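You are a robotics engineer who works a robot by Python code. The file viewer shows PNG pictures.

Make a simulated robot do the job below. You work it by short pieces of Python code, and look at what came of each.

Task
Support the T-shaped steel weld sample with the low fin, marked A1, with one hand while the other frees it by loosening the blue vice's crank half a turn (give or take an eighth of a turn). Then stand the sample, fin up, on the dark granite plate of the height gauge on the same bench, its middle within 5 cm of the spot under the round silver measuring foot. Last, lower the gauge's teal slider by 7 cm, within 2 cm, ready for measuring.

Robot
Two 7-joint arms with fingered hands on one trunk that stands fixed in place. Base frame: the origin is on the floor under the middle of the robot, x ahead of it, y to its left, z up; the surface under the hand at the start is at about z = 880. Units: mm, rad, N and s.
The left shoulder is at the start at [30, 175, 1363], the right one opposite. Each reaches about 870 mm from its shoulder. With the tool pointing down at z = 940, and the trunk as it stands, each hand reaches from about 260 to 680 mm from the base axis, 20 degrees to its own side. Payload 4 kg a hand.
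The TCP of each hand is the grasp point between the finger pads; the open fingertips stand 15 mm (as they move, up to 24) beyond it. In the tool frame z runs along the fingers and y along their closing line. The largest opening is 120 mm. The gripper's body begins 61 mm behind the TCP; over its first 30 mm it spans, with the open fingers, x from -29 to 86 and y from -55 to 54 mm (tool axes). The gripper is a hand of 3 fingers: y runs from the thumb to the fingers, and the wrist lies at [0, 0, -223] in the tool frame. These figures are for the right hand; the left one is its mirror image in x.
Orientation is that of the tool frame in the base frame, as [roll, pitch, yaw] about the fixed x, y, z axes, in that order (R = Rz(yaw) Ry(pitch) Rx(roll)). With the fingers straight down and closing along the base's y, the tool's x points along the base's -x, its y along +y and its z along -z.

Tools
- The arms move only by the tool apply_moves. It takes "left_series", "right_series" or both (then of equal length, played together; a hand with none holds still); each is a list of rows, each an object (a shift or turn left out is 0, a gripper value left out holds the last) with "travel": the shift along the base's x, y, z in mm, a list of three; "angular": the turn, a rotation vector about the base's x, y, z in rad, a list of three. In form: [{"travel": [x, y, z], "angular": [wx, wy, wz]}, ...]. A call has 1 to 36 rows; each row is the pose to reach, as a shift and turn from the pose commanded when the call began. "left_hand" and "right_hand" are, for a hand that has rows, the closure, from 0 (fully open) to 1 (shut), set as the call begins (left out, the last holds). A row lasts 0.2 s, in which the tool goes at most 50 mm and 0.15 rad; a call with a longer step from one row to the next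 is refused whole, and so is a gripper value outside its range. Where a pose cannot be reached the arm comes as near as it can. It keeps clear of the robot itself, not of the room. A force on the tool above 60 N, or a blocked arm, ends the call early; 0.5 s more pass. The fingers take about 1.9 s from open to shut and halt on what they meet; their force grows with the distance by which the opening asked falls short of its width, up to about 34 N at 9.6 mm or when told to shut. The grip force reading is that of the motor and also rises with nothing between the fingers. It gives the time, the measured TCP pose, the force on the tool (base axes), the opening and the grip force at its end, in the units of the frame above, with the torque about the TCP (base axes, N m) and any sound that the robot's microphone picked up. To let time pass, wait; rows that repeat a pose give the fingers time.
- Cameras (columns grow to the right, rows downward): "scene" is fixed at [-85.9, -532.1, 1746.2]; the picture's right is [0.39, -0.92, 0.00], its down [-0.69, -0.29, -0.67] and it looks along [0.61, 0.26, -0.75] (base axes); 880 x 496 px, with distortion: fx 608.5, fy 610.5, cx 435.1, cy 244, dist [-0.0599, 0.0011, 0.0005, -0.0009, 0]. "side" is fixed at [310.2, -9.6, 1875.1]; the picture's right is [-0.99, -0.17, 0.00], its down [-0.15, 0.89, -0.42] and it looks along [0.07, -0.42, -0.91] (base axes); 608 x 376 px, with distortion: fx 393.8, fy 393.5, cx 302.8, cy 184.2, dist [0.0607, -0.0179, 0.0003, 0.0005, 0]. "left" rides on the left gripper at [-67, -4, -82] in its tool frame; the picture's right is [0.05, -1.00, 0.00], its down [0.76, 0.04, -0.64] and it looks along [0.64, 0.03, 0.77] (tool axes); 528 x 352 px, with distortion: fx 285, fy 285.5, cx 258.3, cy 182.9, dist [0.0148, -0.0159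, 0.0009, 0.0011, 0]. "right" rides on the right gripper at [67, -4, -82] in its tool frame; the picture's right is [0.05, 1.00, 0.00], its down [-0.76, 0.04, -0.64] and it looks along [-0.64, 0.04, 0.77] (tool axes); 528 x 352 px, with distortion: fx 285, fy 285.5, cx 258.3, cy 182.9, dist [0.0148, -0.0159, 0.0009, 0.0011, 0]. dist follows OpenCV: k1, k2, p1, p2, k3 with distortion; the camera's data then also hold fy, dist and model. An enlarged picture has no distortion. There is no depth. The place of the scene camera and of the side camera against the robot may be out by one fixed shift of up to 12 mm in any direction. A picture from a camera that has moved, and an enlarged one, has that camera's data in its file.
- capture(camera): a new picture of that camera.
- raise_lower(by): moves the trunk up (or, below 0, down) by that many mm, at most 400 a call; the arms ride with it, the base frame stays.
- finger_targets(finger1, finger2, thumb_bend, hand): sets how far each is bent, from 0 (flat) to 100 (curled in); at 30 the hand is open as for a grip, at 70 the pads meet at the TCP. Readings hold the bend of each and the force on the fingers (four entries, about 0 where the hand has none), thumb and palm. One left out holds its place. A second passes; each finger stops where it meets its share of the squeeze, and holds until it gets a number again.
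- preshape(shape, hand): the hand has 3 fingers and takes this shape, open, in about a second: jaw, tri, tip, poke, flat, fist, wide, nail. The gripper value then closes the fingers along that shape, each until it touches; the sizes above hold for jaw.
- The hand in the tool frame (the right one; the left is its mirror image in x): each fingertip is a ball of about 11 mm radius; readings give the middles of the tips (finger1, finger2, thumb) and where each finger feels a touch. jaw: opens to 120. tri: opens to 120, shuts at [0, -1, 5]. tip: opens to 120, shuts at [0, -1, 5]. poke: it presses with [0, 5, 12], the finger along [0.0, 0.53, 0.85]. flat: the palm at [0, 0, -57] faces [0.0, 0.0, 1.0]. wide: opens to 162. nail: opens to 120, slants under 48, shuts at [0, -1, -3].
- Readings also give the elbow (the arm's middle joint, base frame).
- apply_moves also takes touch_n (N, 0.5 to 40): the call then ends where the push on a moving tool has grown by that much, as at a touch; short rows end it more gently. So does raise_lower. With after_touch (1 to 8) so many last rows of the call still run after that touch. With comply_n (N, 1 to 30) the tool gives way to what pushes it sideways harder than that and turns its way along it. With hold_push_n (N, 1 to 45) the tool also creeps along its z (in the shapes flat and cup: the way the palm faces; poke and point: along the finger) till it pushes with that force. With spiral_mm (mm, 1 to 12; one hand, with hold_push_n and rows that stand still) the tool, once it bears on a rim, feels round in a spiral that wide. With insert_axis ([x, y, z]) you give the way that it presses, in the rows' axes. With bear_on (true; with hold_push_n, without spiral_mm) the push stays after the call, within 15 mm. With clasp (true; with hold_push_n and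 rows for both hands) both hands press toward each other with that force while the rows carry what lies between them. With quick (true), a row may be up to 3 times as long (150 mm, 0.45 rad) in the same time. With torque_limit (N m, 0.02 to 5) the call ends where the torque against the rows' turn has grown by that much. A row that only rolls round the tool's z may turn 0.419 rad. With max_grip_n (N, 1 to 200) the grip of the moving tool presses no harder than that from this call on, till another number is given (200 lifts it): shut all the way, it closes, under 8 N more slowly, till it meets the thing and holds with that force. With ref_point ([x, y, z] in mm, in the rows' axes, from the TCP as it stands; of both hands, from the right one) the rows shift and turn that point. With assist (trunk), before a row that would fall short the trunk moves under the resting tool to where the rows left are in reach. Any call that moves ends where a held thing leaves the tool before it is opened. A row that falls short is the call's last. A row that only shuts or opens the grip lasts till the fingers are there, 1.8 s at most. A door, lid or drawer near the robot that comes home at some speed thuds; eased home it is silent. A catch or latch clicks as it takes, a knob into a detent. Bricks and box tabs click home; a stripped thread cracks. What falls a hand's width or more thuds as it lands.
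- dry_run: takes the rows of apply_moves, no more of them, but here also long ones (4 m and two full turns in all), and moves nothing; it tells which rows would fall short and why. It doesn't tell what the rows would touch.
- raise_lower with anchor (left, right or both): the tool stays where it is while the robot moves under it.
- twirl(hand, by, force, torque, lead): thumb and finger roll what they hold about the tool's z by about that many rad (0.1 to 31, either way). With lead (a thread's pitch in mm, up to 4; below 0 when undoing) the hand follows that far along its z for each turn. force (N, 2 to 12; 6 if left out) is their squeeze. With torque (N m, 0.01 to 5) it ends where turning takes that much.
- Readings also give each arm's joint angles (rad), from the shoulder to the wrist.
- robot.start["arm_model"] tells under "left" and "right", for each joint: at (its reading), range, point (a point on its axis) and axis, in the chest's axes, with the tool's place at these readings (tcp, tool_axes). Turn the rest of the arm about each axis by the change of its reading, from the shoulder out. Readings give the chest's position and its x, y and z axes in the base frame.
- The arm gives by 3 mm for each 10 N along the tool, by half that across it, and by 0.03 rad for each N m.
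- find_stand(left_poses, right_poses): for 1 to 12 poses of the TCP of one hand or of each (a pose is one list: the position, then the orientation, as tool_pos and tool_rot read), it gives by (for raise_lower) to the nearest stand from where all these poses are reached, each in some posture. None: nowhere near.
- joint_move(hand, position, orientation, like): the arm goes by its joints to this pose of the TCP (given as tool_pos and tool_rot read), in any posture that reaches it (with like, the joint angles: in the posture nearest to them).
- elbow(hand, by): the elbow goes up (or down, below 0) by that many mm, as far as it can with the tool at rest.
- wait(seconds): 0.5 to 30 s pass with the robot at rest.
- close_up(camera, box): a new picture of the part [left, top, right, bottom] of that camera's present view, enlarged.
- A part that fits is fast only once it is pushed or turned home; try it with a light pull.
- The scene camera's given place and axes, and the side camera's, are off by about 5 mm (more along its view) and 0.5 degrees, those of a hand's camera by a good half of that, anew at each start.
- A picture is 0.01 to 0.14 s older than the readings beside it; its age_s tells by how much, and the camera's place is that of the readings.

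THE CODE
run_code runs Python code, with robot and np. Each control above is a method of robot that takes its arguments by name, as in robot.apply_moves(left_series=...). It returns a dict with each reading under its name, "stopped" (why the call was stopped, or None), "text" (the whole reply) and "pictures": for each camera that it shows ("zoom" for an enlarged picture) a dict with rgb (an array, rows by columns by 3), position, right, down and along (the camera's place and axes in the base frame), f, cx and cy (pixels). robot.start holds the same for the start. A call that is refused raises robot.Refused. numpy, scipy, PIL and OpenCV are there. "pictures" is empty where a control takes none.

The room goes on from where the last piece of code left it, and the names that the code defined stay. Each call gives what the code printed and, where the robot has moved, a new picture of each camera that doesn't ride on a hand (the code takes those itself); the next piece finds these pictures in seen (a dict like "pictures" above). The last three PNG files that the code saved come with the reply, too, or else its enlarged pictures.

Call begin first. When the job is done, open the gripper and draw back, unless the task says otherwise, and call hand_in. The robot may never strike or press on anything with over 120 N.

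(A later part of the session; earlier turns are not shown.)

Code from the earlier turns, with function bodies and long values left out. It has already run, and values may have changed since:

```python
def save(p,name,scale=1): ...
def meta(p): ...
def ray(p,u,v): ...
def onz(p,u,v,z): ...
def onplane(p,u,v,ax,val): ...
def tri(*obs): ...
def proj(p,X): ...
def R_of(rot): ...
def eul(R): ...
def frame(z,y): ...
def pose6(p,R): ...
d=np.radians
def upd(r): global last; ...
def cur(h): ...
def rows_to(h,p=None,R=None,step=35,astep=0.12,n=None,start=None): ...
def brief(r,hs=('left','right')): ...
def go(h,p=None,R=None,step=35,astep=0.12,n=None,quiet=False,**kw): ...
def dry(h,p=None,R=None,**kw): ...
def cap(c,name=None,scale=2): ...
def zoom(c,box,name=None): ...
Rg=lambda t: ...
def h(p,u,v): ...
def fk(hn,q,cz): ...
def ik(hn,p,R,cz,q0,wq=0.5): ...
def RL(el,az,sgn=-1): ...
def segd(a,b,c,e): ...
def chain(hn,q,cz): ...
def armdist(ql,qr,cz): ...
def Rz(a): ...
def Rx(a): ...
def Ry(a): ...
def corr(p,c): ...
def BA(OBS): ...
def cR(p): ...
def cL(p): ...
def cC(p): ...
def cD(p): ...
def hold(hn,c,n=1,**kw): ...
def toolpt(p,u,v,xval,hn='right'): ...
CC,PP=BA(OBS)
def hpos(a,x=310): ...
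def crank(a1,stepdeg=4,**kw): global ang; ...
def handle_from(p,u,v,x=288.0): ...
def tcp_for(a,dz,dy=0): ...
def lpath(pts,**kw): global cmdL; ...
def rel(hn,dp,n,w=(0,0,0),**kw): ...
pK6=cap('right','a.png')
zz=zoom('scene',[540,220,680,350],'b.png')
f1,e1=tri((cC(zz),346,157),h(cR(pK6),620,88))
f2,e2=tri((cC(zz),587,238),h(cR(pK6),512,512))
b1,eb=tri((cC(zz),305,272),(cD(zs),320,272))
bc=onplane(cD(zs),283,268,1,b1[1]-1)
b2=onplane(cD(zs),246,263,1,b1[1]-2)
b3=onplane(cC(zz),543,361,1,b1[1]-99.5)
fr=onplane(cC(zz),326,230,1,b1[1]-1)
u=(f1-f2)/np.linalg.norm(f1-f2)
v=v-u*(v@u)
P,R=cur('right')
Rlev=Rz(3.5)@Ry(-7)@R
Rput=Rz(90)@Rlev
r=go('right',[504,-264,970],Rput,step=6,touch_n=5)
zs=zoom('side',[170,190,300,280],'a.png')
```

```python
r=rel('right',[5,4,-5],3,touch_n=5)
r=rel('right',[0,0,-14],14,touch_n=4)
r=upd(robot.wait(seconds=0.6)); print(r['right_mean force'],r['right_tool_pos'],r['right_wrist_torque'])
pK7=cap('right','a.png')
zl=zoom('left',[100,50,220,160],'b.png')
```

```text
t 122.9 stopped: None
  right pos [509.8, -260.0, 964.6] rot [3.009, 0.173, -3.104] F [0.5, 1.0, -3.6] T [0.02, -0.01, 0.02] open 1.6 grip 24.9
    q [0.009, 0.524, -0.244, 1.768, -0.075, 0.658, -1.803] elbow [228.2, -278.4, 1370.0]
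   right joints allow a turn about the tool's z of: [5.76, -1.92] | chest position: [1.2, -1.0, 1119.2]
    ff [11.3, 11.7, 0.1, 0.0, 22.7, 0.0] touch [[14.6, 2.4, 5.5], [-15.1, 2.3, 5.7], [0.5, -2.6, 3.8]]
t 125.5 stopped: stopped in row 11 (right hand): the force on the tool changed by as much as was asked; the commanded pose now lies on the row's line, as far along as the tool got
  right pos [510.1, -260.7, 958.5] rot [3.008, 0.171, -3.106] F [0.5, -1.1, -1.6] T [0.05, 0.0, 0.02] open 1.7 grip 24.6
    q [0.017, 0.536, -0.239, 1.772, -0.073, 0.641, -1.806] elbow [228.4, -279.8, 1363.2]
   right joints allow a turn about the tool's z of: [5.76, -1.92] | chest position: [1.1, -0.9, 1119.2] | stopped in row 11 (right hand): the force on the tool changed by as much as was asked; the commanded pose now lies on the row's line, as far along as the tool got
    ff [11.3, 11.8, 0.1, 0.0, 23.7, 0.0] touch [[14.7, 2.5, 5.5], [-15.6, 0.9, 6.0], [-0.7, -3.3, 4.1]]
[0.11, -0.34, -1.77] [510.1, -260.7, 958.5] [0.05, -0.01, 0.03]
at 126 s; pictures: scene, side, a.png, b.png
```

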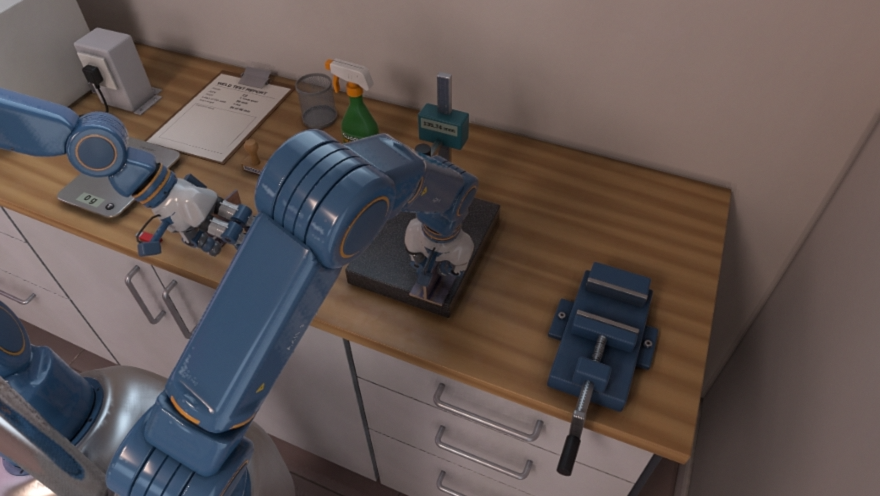

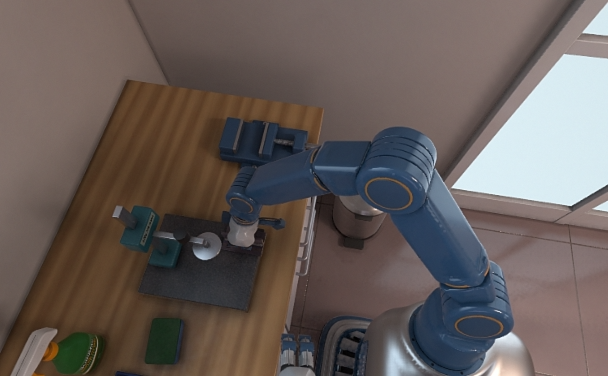

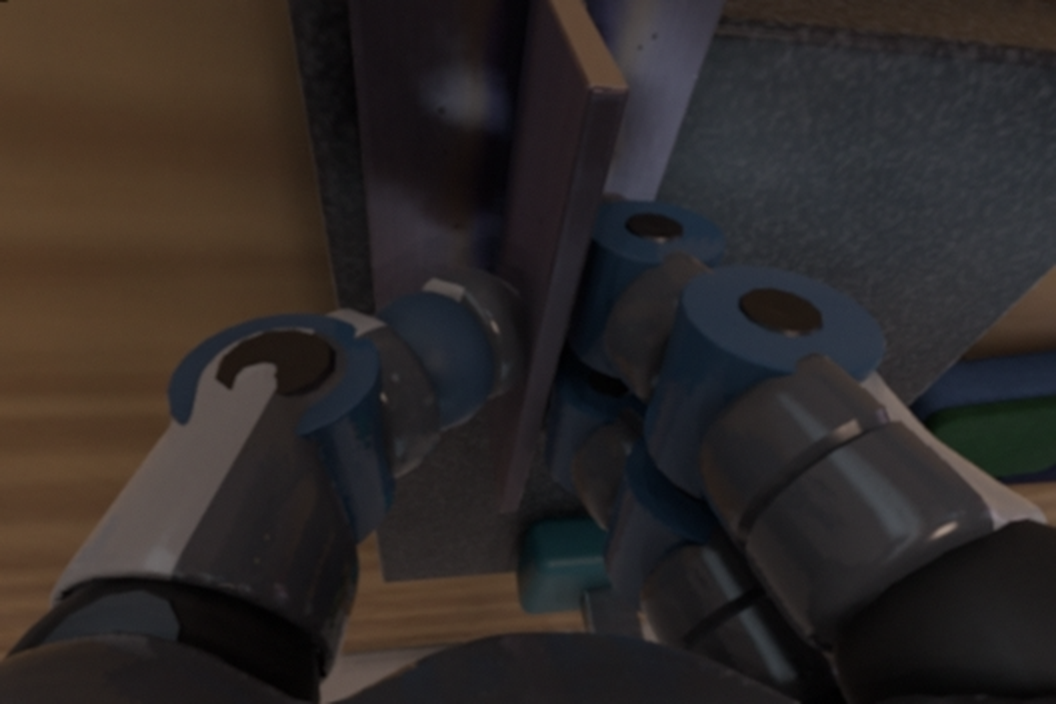

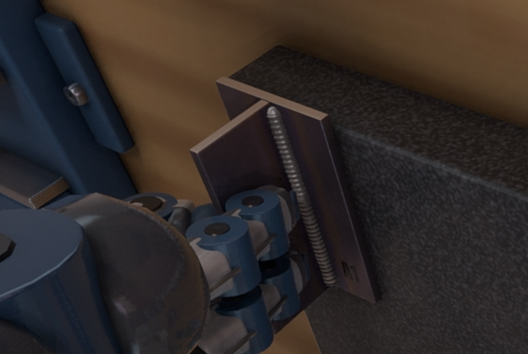

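```python
r=rel('right',[0,0,-2],2)
r=upd(robot.wait(seconds=0.6)); print(r['right_mean force'],r['right_tool_pos'],r['right_wrist_torque'])
if r['right_mean force'][2]<-0.5:
    r=rel('right',[0,0,-1.5],2)
    r=upd(robot.wait(seconds=0.6)); print(r['right_mean force'],r['right_tool_pos'],r['right_wrist_torque'])
r=hold('right',0.76,n=5)
pK8=cap('right','a.png')
zl=zoom('left',[100,50,220,160],'b.png')
zg=zoom('scene',[400,90,490,160],'c.png')
```

```text
t 126.6 stopped: None
  right pos [510.2, -260.9, 958.2] rot [3.008, 0.171, -3.106] F [-0.8, -0.5, -0.2] T [0.08, -0.02, -0.02] open 1.7 grip 24.9
    q [0.019, 0.538, -0.237, 1.77, -0.073, 0.641, -1.806] elbow [228.4, -279.8, 1363.2]
   right joints allow a turn about the tool's z of: [5.76, -1.92] | chest position: [0.8, -0.9, 1119.2]
    ff [11.5, 11.8, 0.1, 0.1, 23.9, 0.0] touch [[14.8, 1.6, 6.1], [-14.8, 2.2, 5.9], [0.1, -3.1, 2.8]]
[-1.13, -0.42, -0.1] [510.2, -260.9, 958.2] [0.04, 0.01, 0.0]
right c 0.76 open 27.5 grip 0.0 tips [[14.7, 24.0, 4.9], [-15.2, 24.8, 5.1], [-0.1, -26.5, 3.9]] bend [60.0, 61.0, 61.0] ff [0.0, 0.1, 0.0, 0.1, 0.0, 0.1] F [-0.2, -0.3, 0.6] T [0.0, -0.03, 0.01] None
at 130 s; pictures: scene, side, a.png, b.png, c.png
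```

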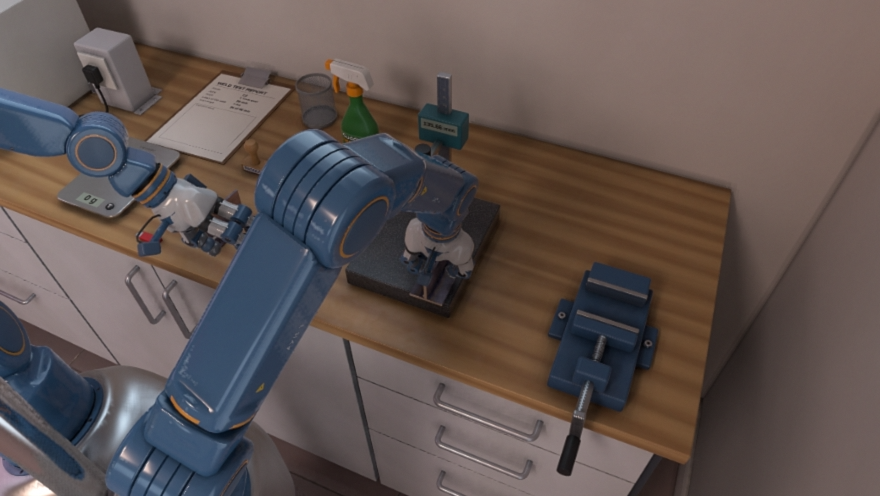

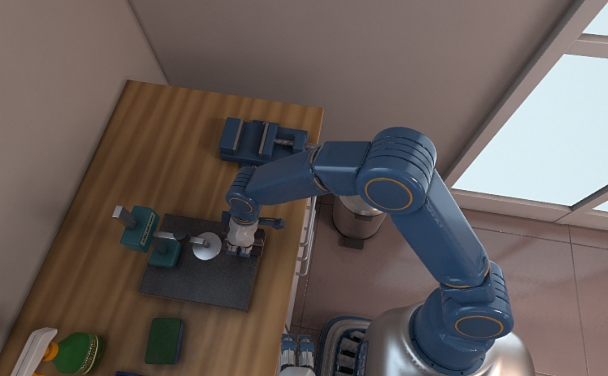

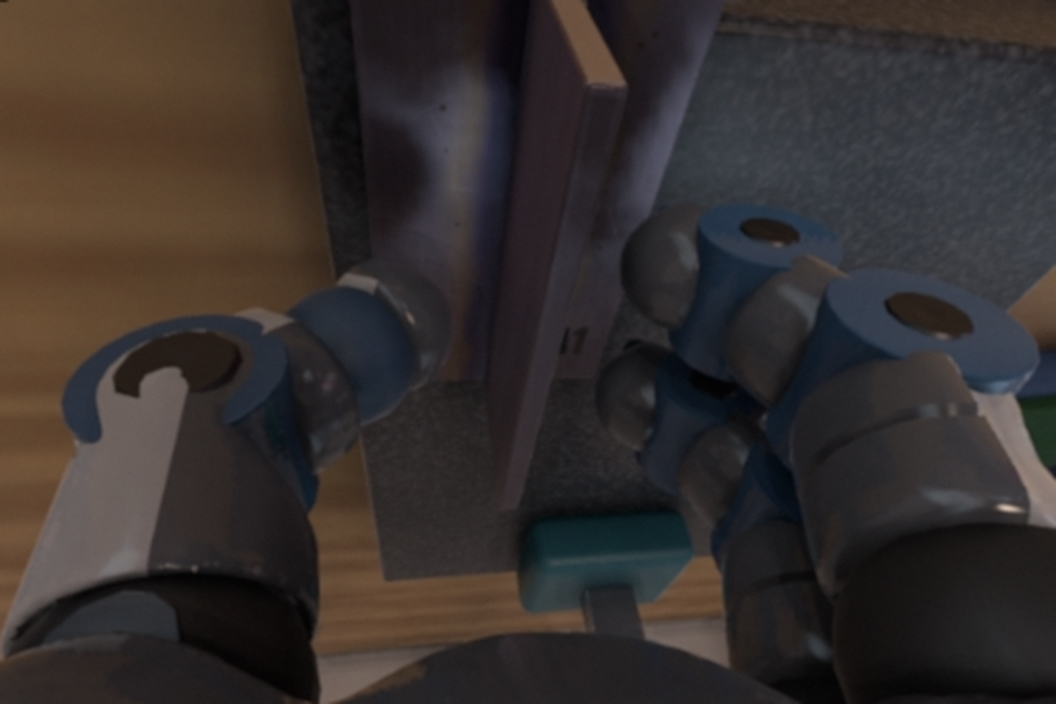

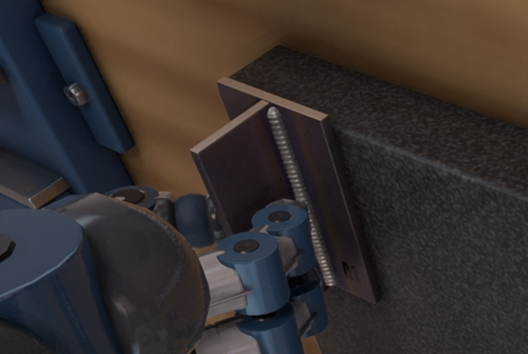

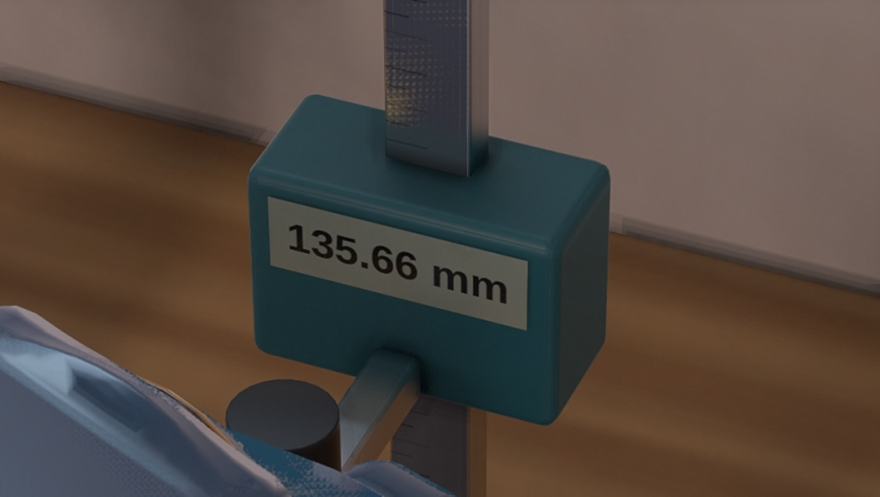

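```python
fa,e=tri((cL(zl),193,152),h(cR(pK8),606,88)); print(fa,e)
fb=onz(*h(cR(pK8),511,508),fa[2]); print(fb,np.linalg.norm(fb-fa))
Rt=lambda t: frame([np.sin(d(t)),0,-np.cos(d(t))],[0,1,0])
mid=(fa+fb)/2; print(mid)
tgt=np.array([mid[0]-24,mid[1],fa[2]-10.5])
dry('right',tgt+[0,0,8],Rt(40))
r=go('right',tgt+[0,0,8],Rt(40),step=5,astep=0.05,touch_n=4)
pK9=cap('right','a.png')
zl=zoom('left',[70,20,230,170],'b.png')
```

```text
[ 462.6 -259.8  963.7] [0.5, 0.5]
[ 562.77 -259.34  963.7 ] 100.16730266749764
[ 512.68 -259.57  963.7 ]
every row is in reach
right fingertips at the last pose, as now bent (base frame): [[480.0, -233.0, 944.0], [503.0, -233.0, 963.0], [491.0, -284.0, 955.0]]
t 132.8 stopped: None
  right pos [488.6, -259.0, 957.3] rot [-3.139, 0.696, 3.137] F [0.3, 0.3, -0.1] T [-0.01, 0.03, 0.04] open 27.5 grip 0.0
    q [-0.209, 0.415, -0.501, 2.311, -0.145, -0.302, -1.716] elbow [193.7, -258.7, 1397.3]
   right joints allow a turn about the tool's z of: [6.283, -2.618] | chest position: [1.0, -0.8, 1119.2]
at 133 s; pictures: scene, side, a.png, b.png
```

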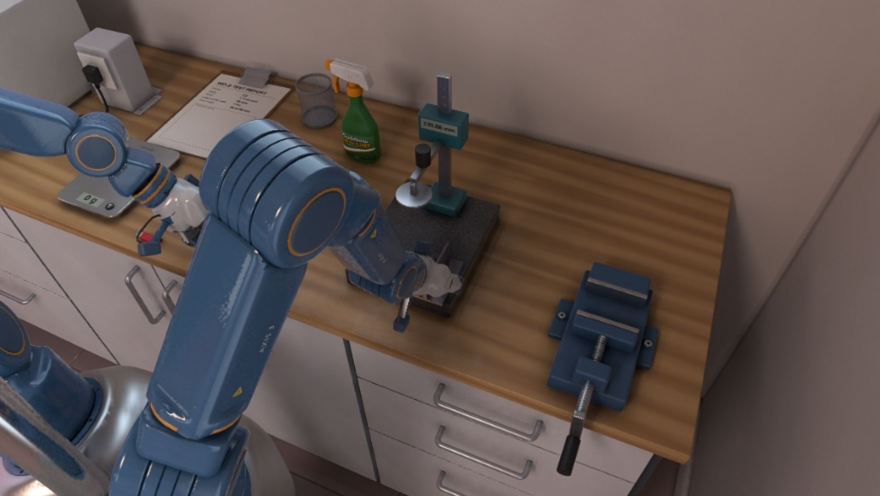

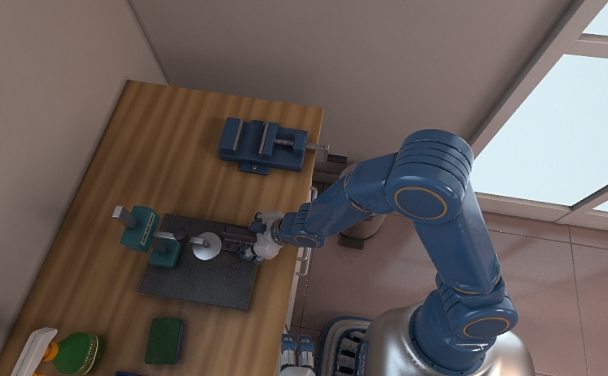

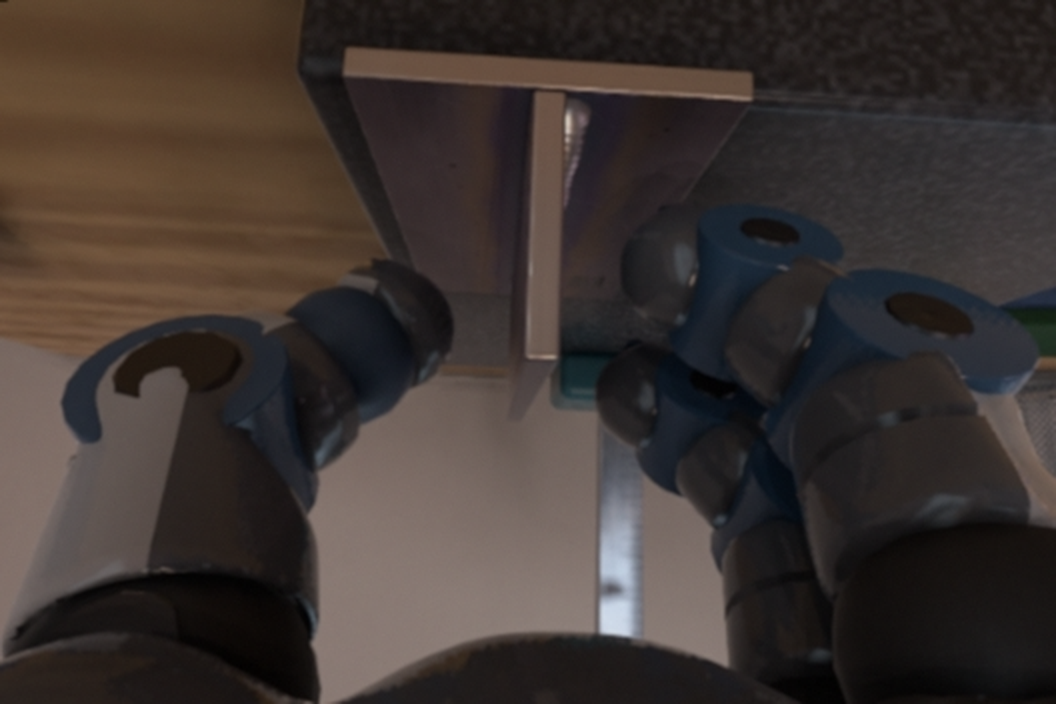

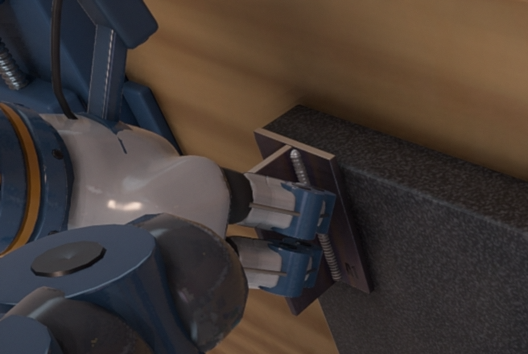

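```python
r=rel('right',[0,0,-5.5],5,touch_n=3)
r=hold('right',1.0,n=8,max_grip_n=25); print(r.get('right_touch'))
pK10=cap('right','a.png')
r=rel('right',[0,0,7],5)
r=upd(robot.wait(seconds=0.6)); print(r['right_mean force'],r['right_tool_pos'],r['right_wrist_torque'])
pK11=cap('right','b.png')
zl=zoom('left',[70,20,230,170],'c.png')
```

```text
t 134.2 stopped: None
  right pos [488.0, -258.0, 952.8] rot [-3.137, 0.696, 3.139] F [-0.8, 0.1, 0.3] T [0.01, -0.01, 0.01] open 27.5 grip 0.1
    q [-0.197, 0.429, -0.494, 2.311, -0.152, -0.318, -1.71] elbow [195.7, -258.8, 1395.2]
   right joints allow a turn about the tool's z of: [6.283, -2.618] | chest position: [0.9, -0.8, 1119.2]
    ff [0.1, 0.0, 0.1, 0.1, 0.0, 0.0] touch None
right c 1.0 open 1.5 grip 25.2 tips [[13.8, 9.6, 7.4], [-15.4, 10.3, 6.1], [0.0, -10.7, 2.4]] bend [66.0, 72.0, 71.0] ff [18.0, 10.3, 0.1, 0.0, 23.6, 0.0] F [0.3, -0.8, 2.4] T [0.2, 0.02, 0.05] None
[[16.0, 5.1, 12.4], [-14.7, 2.0, 6.2], [0.1, -2.8, 2.8]]
t 138.0 stopped: None
  right pos [488.0, -257.4, 958.4] rot [-3.138, 0.696, 3.138] F [0.4, 0.0, -2.5] T [0.03, 0.05, 0.02] open 0.5 grip 24.5
    q [-0.215, 0.414, -0.503, 2.307, -0.141, -0.295, -1.716] elbow [193.6, -256.7, 1399.9]
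   right joints allow a turn about the tool's z of: [6.283, -2.618] | chest position: [1.1, -0.9, 1119.2]
    ff [12.5, 10.3, 0.0, 0.1, 22.3, 0.0] touch [[13.5, 2.2, 7.2], [-15.0, 3.2, 7.5], [0.0, -3.8, 4.4]]
[-0.29, 0.26, -3.65] [488.1, -257.4, 958.5] [0.06, 0.0, 0.01]
at 139 s; pictures: scene, side, a.png, b.png, c.png
```

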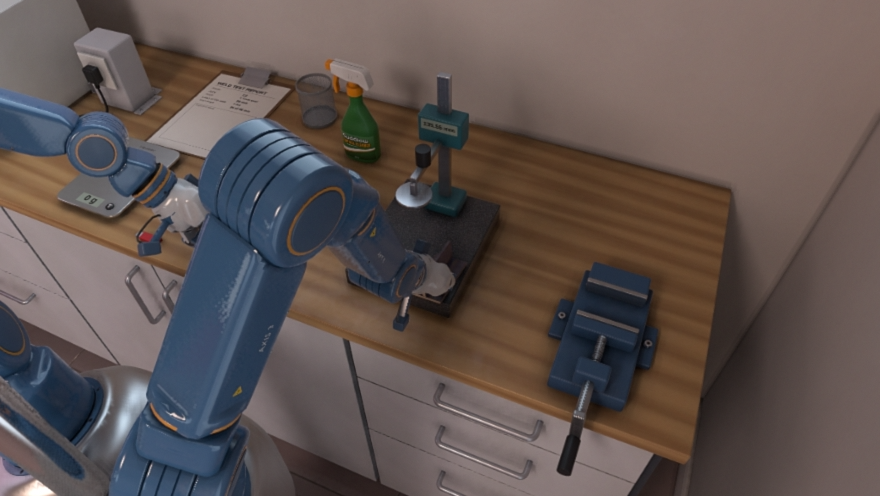

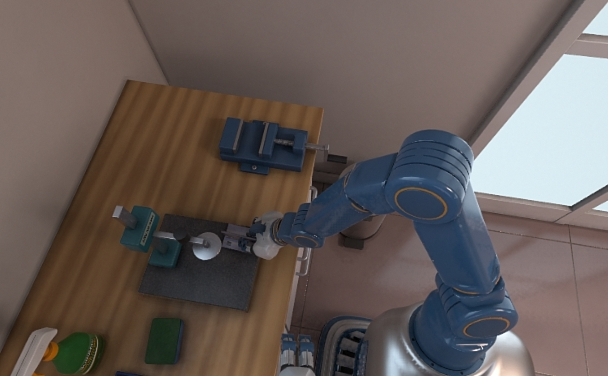

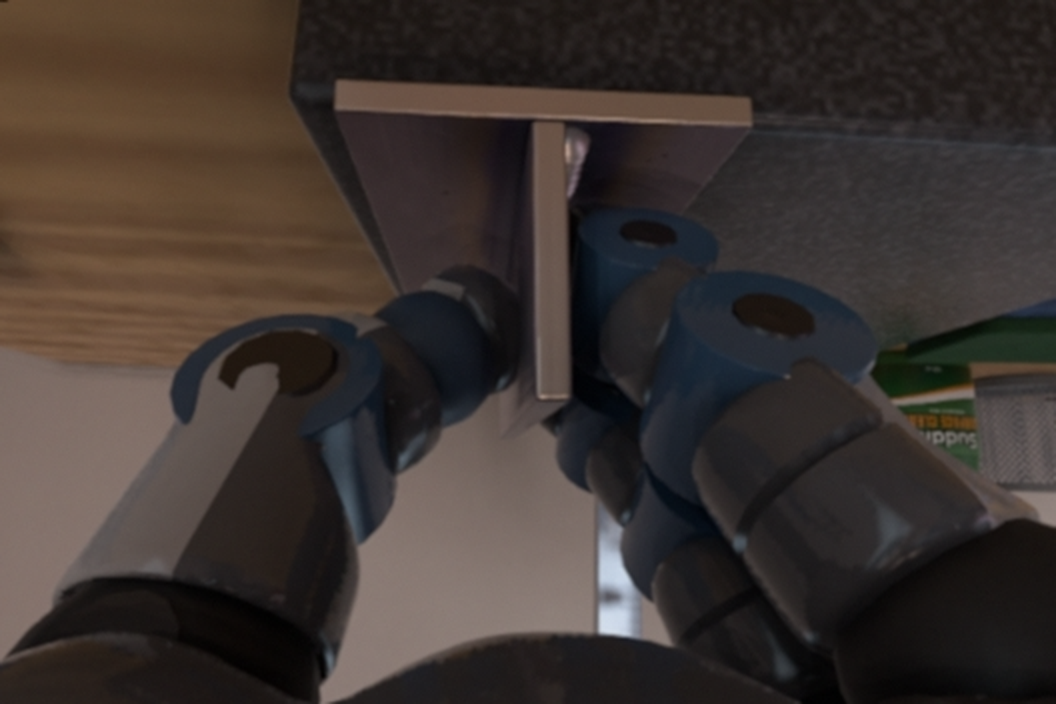

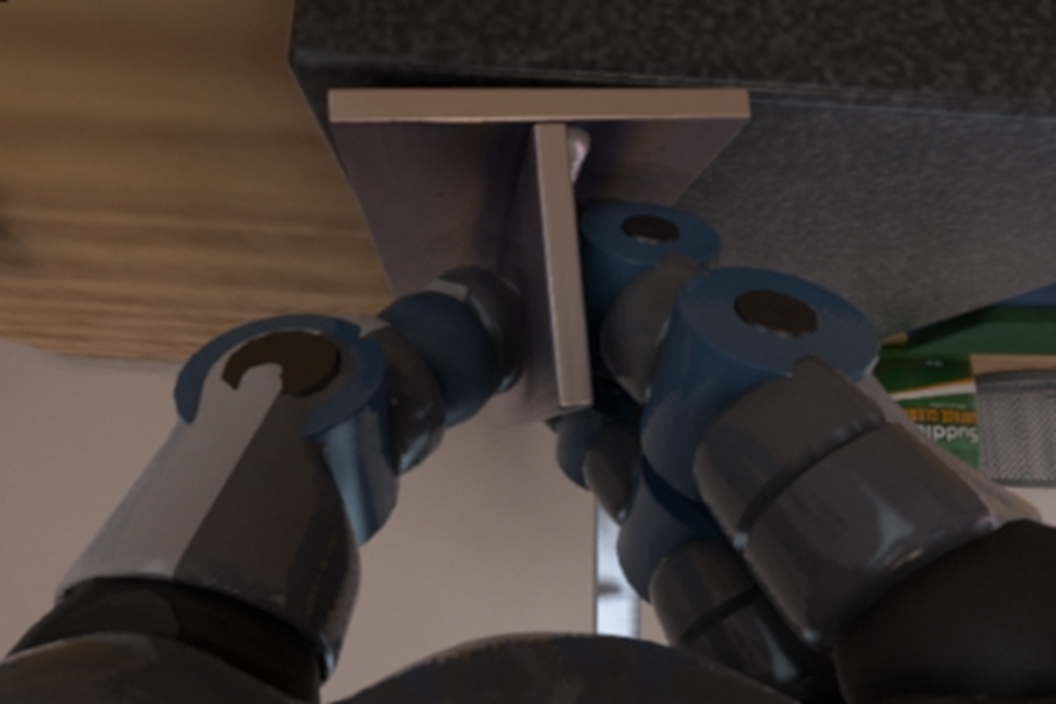

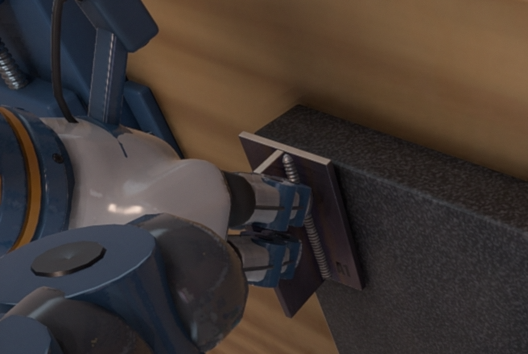

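```python
r=rel('right',[0,0,3],2)
r=rel('right',[22,58,0],12,touch_n=5)
zs=zoom('side',[170,205,290,290],'a.png')
pK11=cap('right','b.png')
zc=zoom('scene',[340,160,500,310],'c.png')
```

```text
t 139.3 stopped: None
  right pos [488.9, -257.5, 961.9] rot [-3.138, 0.696, 3.138] F [-0.1, 0.1, -3.6] T [0.03, 0.1, -0.02] open 0.8 grip 25.0
    q [-0.223, 0.407, -0.508, 2.306, -0.14, -0.283, -1.717] elbow [188.8, -259.1, 1400.2]
   right joints allow a turn about the tool's z of: [6.283, -2.793] | chest position: [1.3, -0.9, 1119.2]
    ff [12.6, 11.1, 0.0, 0.0, 23.1, 0.1] touch [[14.3, 1.8, 6.4], [-14.3, 2.5, 5.5], [0.3, -2.3, 4.1]]
t 142.2 stopped: None
  right pos [511.7, -200.2, 962.3] rot [3.139, 0.699, 3.137] F [0.3, 0.6, -3.9] T [0.01, 0.05, 0.0] open 0.4 grip 24.7
    q [-0.449, 0.515, -0.583, 2.264, 0.052, -0.286, -1.717] elbow [206.8, -205.7, 1399.1]
   right joints allow a turn about the tool's z of: [6.283, -2.793] | chest position: [1.3, -0.7, 1119.2]
    ff [12.4, 11.3, 0.0, 0.0, 23.2, 0.0] touch [[13.9, 2.0, 5.5], [-15.1, 2.8, 5.8], [0.2, -1.3, 3.6]]
at 142 s; pictures: scene, side, a.png, b.png, c.png
```

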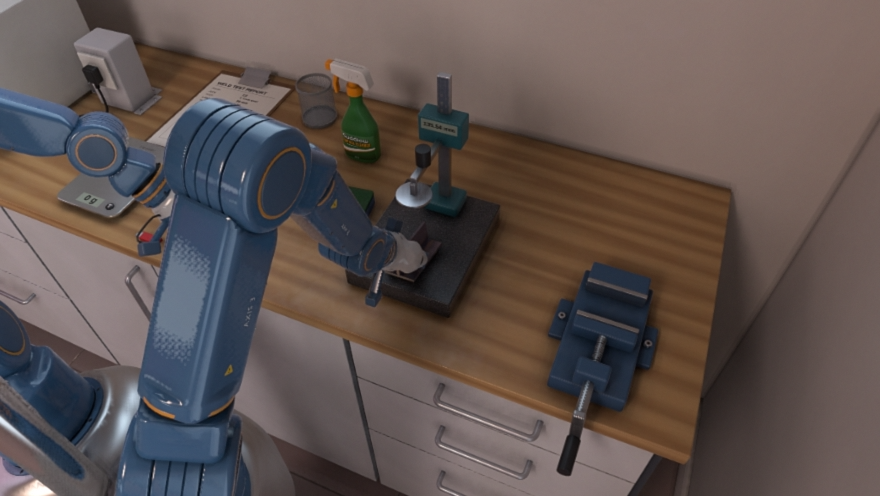

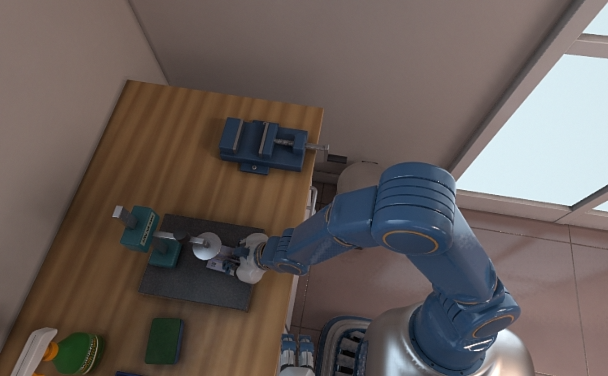

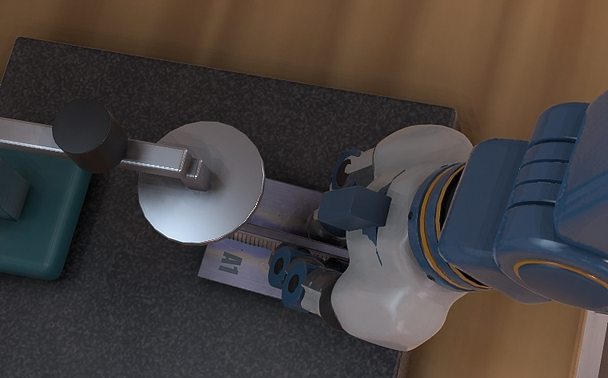

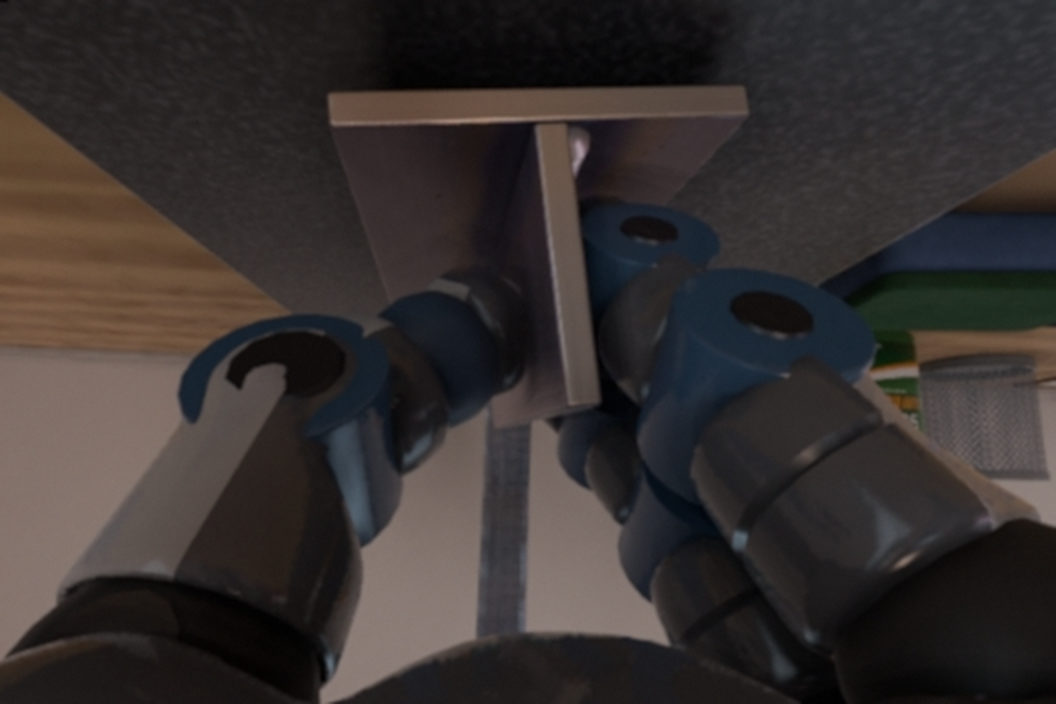

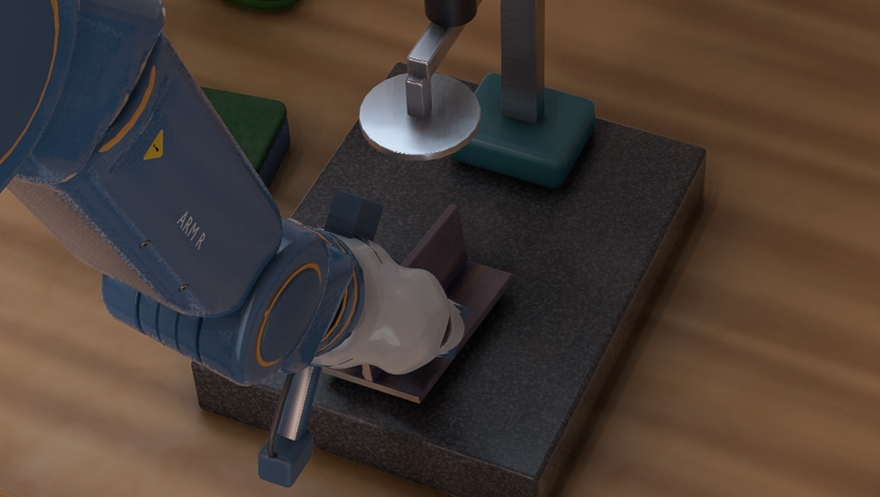

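```python
r=rel('right',[16,2,-2],6,touch_n=4)
r=rel('right',[0,0,-10],10,touch_n=4)
r=upd(robot.wait(seconds=0.6)); print(r['right_mean force'],r['right_tool_pos'],r['right_wrist_torque'])
for i in range(3):
    if r['right_mean force'][2]<-0.4:
        r=rel('right',[0,0,-1.5],2)
        r=upd(robot.wait(seconds=0.6)); print(r['right_mean force'],r['right_tool_pos'],r['right_wrist_torque'])
pK11=cap('right','a.png')
```

```text
t 143.9 stopped: None
  right pos [526.0, -197.5, 959.9] rot [3.141, 0.699, 3.135] F [-0.4, -0.5, -3.9] T [0.0, 0.06, -0.01] open 0.4 grip 25.0
    q [-0.435, 0.548, -0.567, 2.208, 0.051, -0.262, -1.705] elbow [220.3, -203.8, 1391.5]
   right joints allow a turn about the tool's z of: [6.283, -2.793] | chest position: [1.3, -0.9, 1119.2]
    ff [12.9, 11.0, 0.0, 0.0, 23.2, 0.0] touch [[14.2, 2.2, 5.6], [-15.2, 3.4, 6.5], [0.7, -2.0, 4.2]]
t 146.3 stopped: stopped in row 9 (right hand): the force on the tool changed by as much as was asked; the commanded pose now lies on the row's line, as far along as the tool got
  right pos [525.8, -198.8, 954.7] rot [3.137, 0.699, 3.134] F [0.5, -0.1, -2.7] T [0.05, -0.01, 0.0] open 0.4 grip 24.9
    q [-0.417, 0.559, -0.555, 2.21, 0.042, -0.279, -1.696] elbow [223.0, -203.3, 1389.6]
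   right joints allow a turn about the tool's z of: [6.283, -2.793] | chest position: [1.1, -0.9, 1119.2] | stopped in row 9 (right hand): the force on the tool changed by as much as was asked; the commanded pose now lies on the row's line, as far along as the tool got
    ff [14.2, 11.0, 0.1, 0.0, 25.1, 0.1] touch [[13.8, 3.2, 6.8], [-15.5, 2.1, 5.9], [-0.2, -1.8, 2.8]]
[-0.12, -0.25, -2.36] [525.9, -198.8, 954.9] [0.03, 0.0, -0.01]
t 147.6 stopped: None
  right pos [526.2, -199.3, 954.1] rot [3.138, 0.704, 3.135] F [0.3, 1.1, -1.1] T [0.07, -0.03, -0.05] open 0.4 grip 25.1
    q [-0.414, 0.562, -0.552, 2.21, 0.038, -0.284, -1.695] elbow [223.1, -205.3, 1389.9]
   right joints allow a turn about the tool's z of: [6.283, -2.793] | chest position: [1.1, -0.7, 1119.2]
    ff [16.2, 9.7, 0.0, 0.0, 24.2, 0.0] touch [[13.1, 4.3, 8.0], [-14.8, 1.2, 5.9], [0.5, -1.6, 4.3]]
[0.82, 0.1, -0.98] [526.1, -199.4, 954.0] [0.11, -0.03, -0.03]
t 148.8 stopped: None
  right pos [526.8, -198.7, 952.6] rot [3.136, 0.702, 3.131] F [0.7, 0.4, 2.3] T [0.2, -0.01, -0.03] open 0.4 grip 25.2
    q [-0.405, 0.562, -0.546, 2.21, 0.033, -0.286, -1.691] elbow [224.1, -209.5, 1387.7]
   right joints allow a turn about the tool's z of: [6.283, -2.793] | chest position: [1.0, -0.8, 1119.2]
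    ff [17.7, 9.0, 0.1, 0.0, 24.4, 0.0] touch [[15.3, 5.3, 9.6], [-14.8, 0.8, 5.2], [-1.0, -2.6, 3.5]]
[1.26, -0.61, 2.14] [526.7, -198.8, 952.4] [0.18, -0.03, -0.01]
at 149 s; pictures: scene, side, a.png
```

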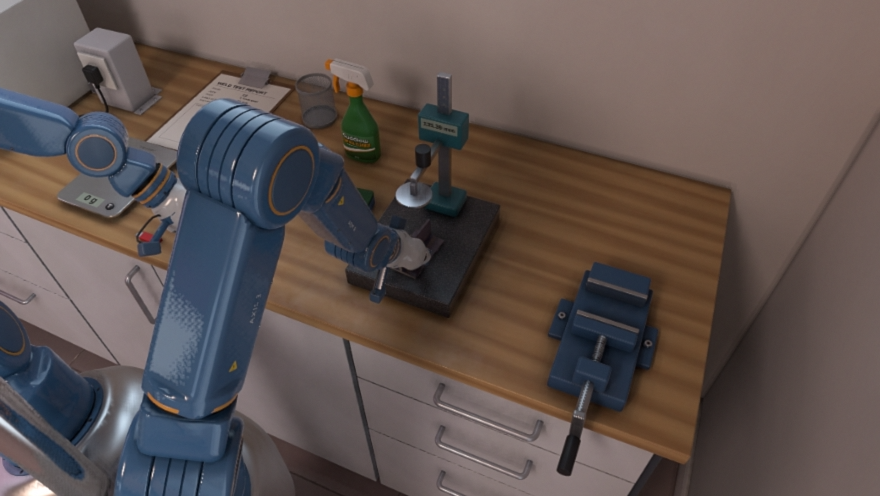

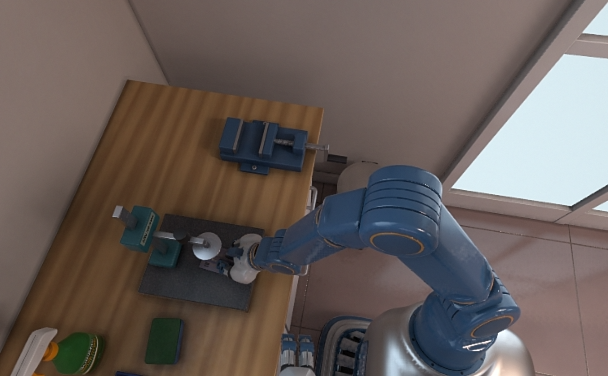

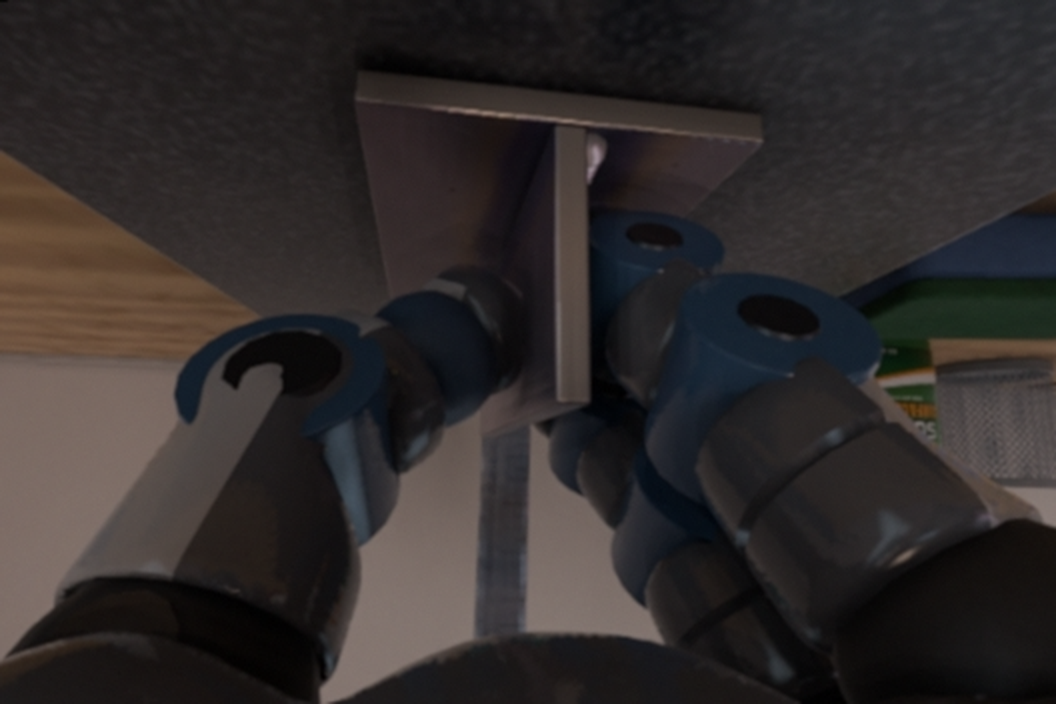

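```python
r=hold('right',0.66,n=6)
r=rel('right',[-50,0,18],8,touch_n=4)
r=rel('right',[-35,0,50],5)
pK12=cap('right','a.png')
zc=zoom('scene',[340,90,520,290],'b.png')
zl=zoom('left',[110,40,310,240],'c.png')
zs=zoom('side',[170,205,290,290])
```

```text
right c 0.66 open 41.6 grip 0.1 tips [[15.1, 30.7, 5.2], [-16.2, 30.8, 4.2], [0.7, -32.2, 3.2]] bend [57.0, 57.0, 56.0] ff [0.0, 0.0, 0.0, 0.1, 0.0, 0.0] F [0.2, -0.3, 0.9] T [0.0, 0.0, 0.03] None
t 155.4 stopped: None
  right pos [476.7, -197.8, 968.6] rot [-3.137, 0.697, 3.139] F [-0.1, -1.0, -0.1] T [0.05, -0.03, 0.02] open 41.6 grip 0.1
    q [-0.545, 0.449, -0.661, 2.386, 0.082, -0.328, -1.745] elbow [186.3, -209.2, 1410.3]
   right joints allow a turn about the tool's z of: [6.283, -2.793] | chest position: [0.8, -0.7, 1119.2]
    ff [0.0, 0.1, 0.1, 0.0, 0.0, 0.0] touch None
t 156.9 stopped: None
  right pos [441.0, -199.9, 1019.6] rot [-3.137, 0.697, 3.139] F [0.9, -0.2, 0.3] T [-0.04, -0.02, 0.02] open 41.6 grip 0.0
    q [-0.995, 0.276, -1.065, 2.478, 0.286, -0.199, -1.958] elbow [114.7, -215.4, 1439.7]
   right joints allow a turn about the tool's z of: [5.76, -2.967] | chest position: [1.1, -0.9, 1119.2]
    ff [0.0, 0.0, 0.0, 0.0, 0.0, 0.1] touch None
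at 157 s; pictures: scene, side, a.png, b.png, c.png
```

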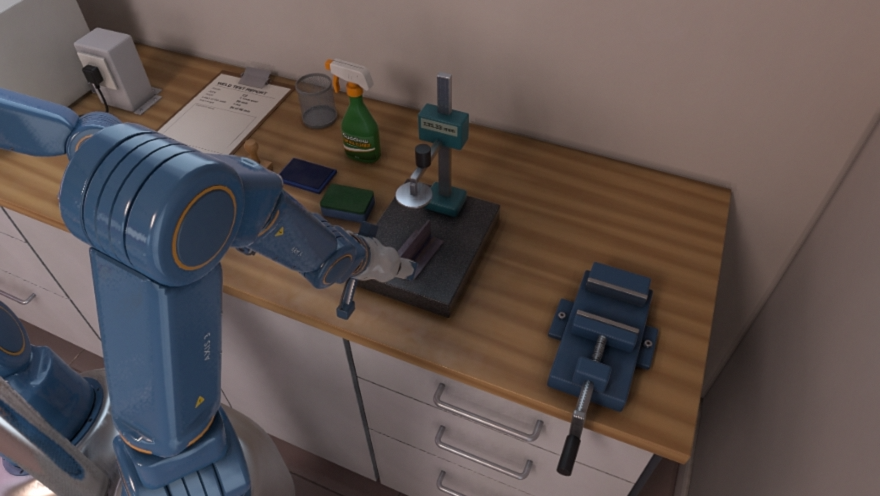

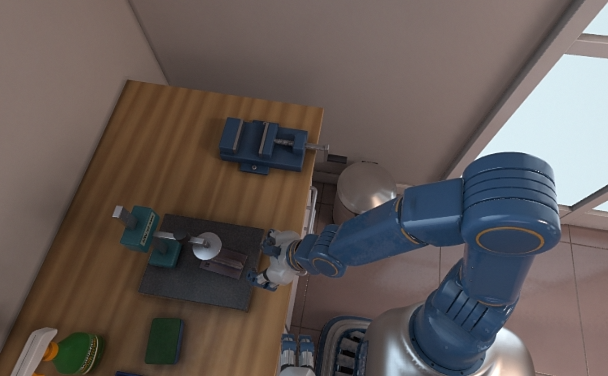

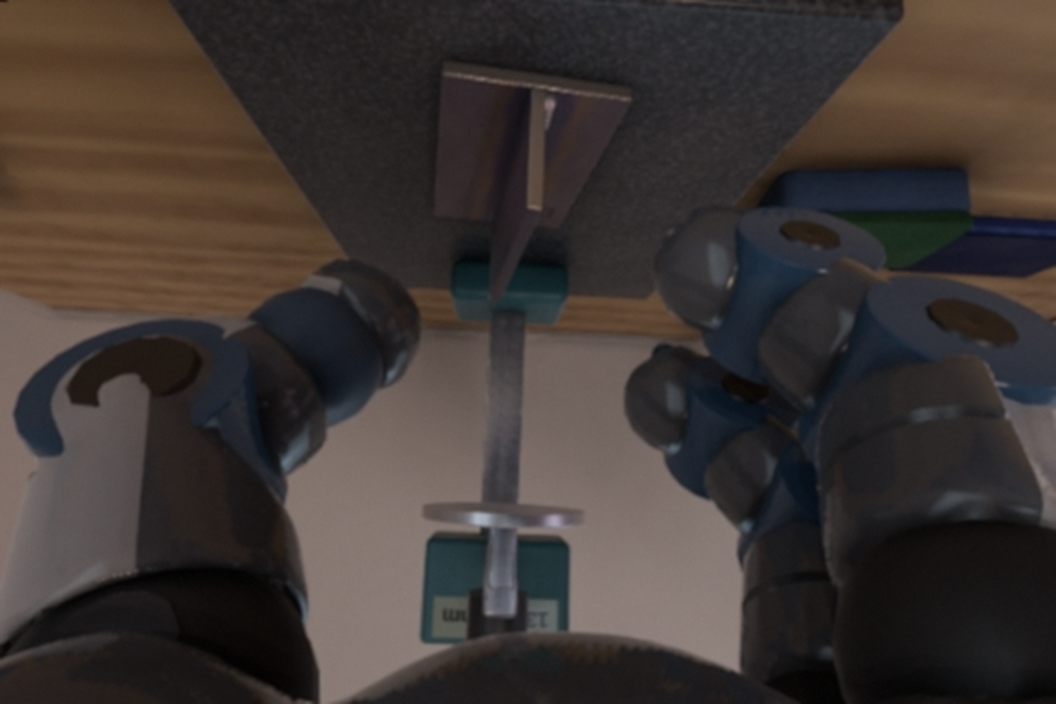

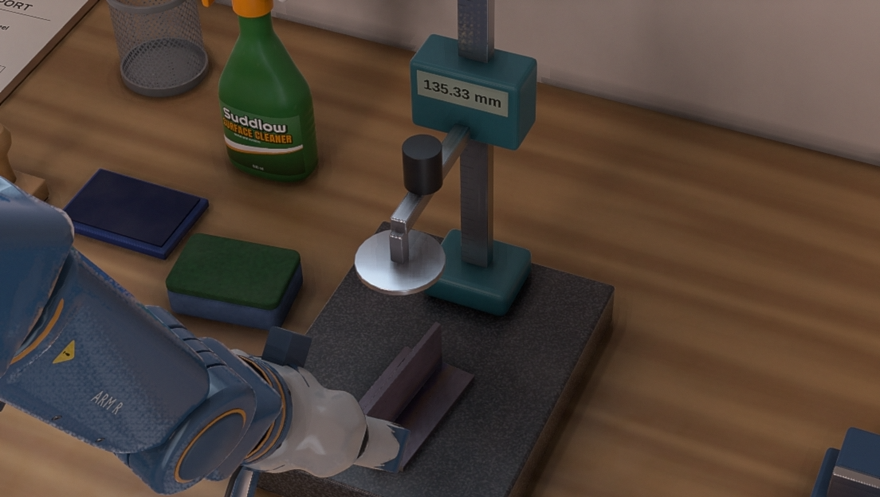

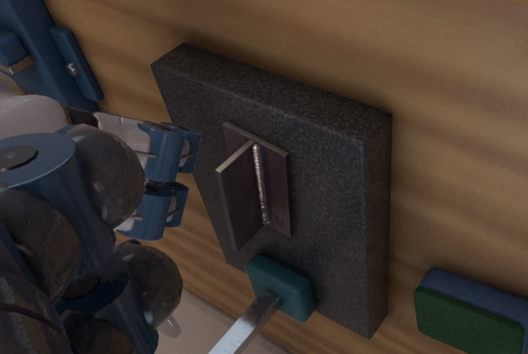

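```python
fa,e1=tri((cL(zl),217,171),h(cR(pK12),535,208)); fb,e2=tri((cL(zl),235,250),h(cR(pK12),494,303),(cC(zc),437,324))
print(fa,e1,fb,e2,'mid',(fa+fb)/2,'foot',PP['foot'])
print('knob',tri((cC(zc),422,147),(cD(zs),83,130)))
r=go('right',[445,-200,1160],Rt(20),step=20,astep=0.06,right_hand=0.45)
r=go('right',[560,-200,1170],Rt(20),step=20)
pN=cap('right','a.png')
```

```text
[ 497.1 -194.2  965.2] [0.6, 0.6] [ 596.1 -207.4  964.3] [1.0, 1.7, 1.1] mid [ 546.6  -200.8   964.75] foot [ 558.58 -200.03 1056.19]
knob (array([ 599.5, -199.7, 1120.9]), [0.2, 0.2])
t 159.1 stopped: None
  right pos [444.2, -198.4, 1159.9] rot [3.136, 0.349, 3.135] F [-0.2, 0.9, 0.2] T [-0.04, -0.01, 0.01] open 65.6 grip 0.0
    q [-1.494, 0.527, -1.707, 1.944, 0.318, 0.869, -1.906] elbow [76.8, -121.4, 1447.0]
   right joints allow a turn about the tool's z of: [5.061, -1.745] | chest position: [0.9, -0.7, 1119.6]
t 160.8 stopped: None
  right pos [560.2, -199.9, 1170.5] rot [-3.136, 0.347, -3.135] F [-0.5, -0.5, -0.1] T [-0.02, -0.04, -0.02] open 65.6 grip 0.1
    q [-0.932, 0.688, -1.299, 1.464, 0.445, 1.037, -1.93] elbow [187.9, -117.8, 1409.3]
   right joints allow a turn about the tool's z of: [5.236, -1.396] | chest position: [0.8, -1.0, 1119.6]
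at 161 s; pictures: scene, side, a.png
```

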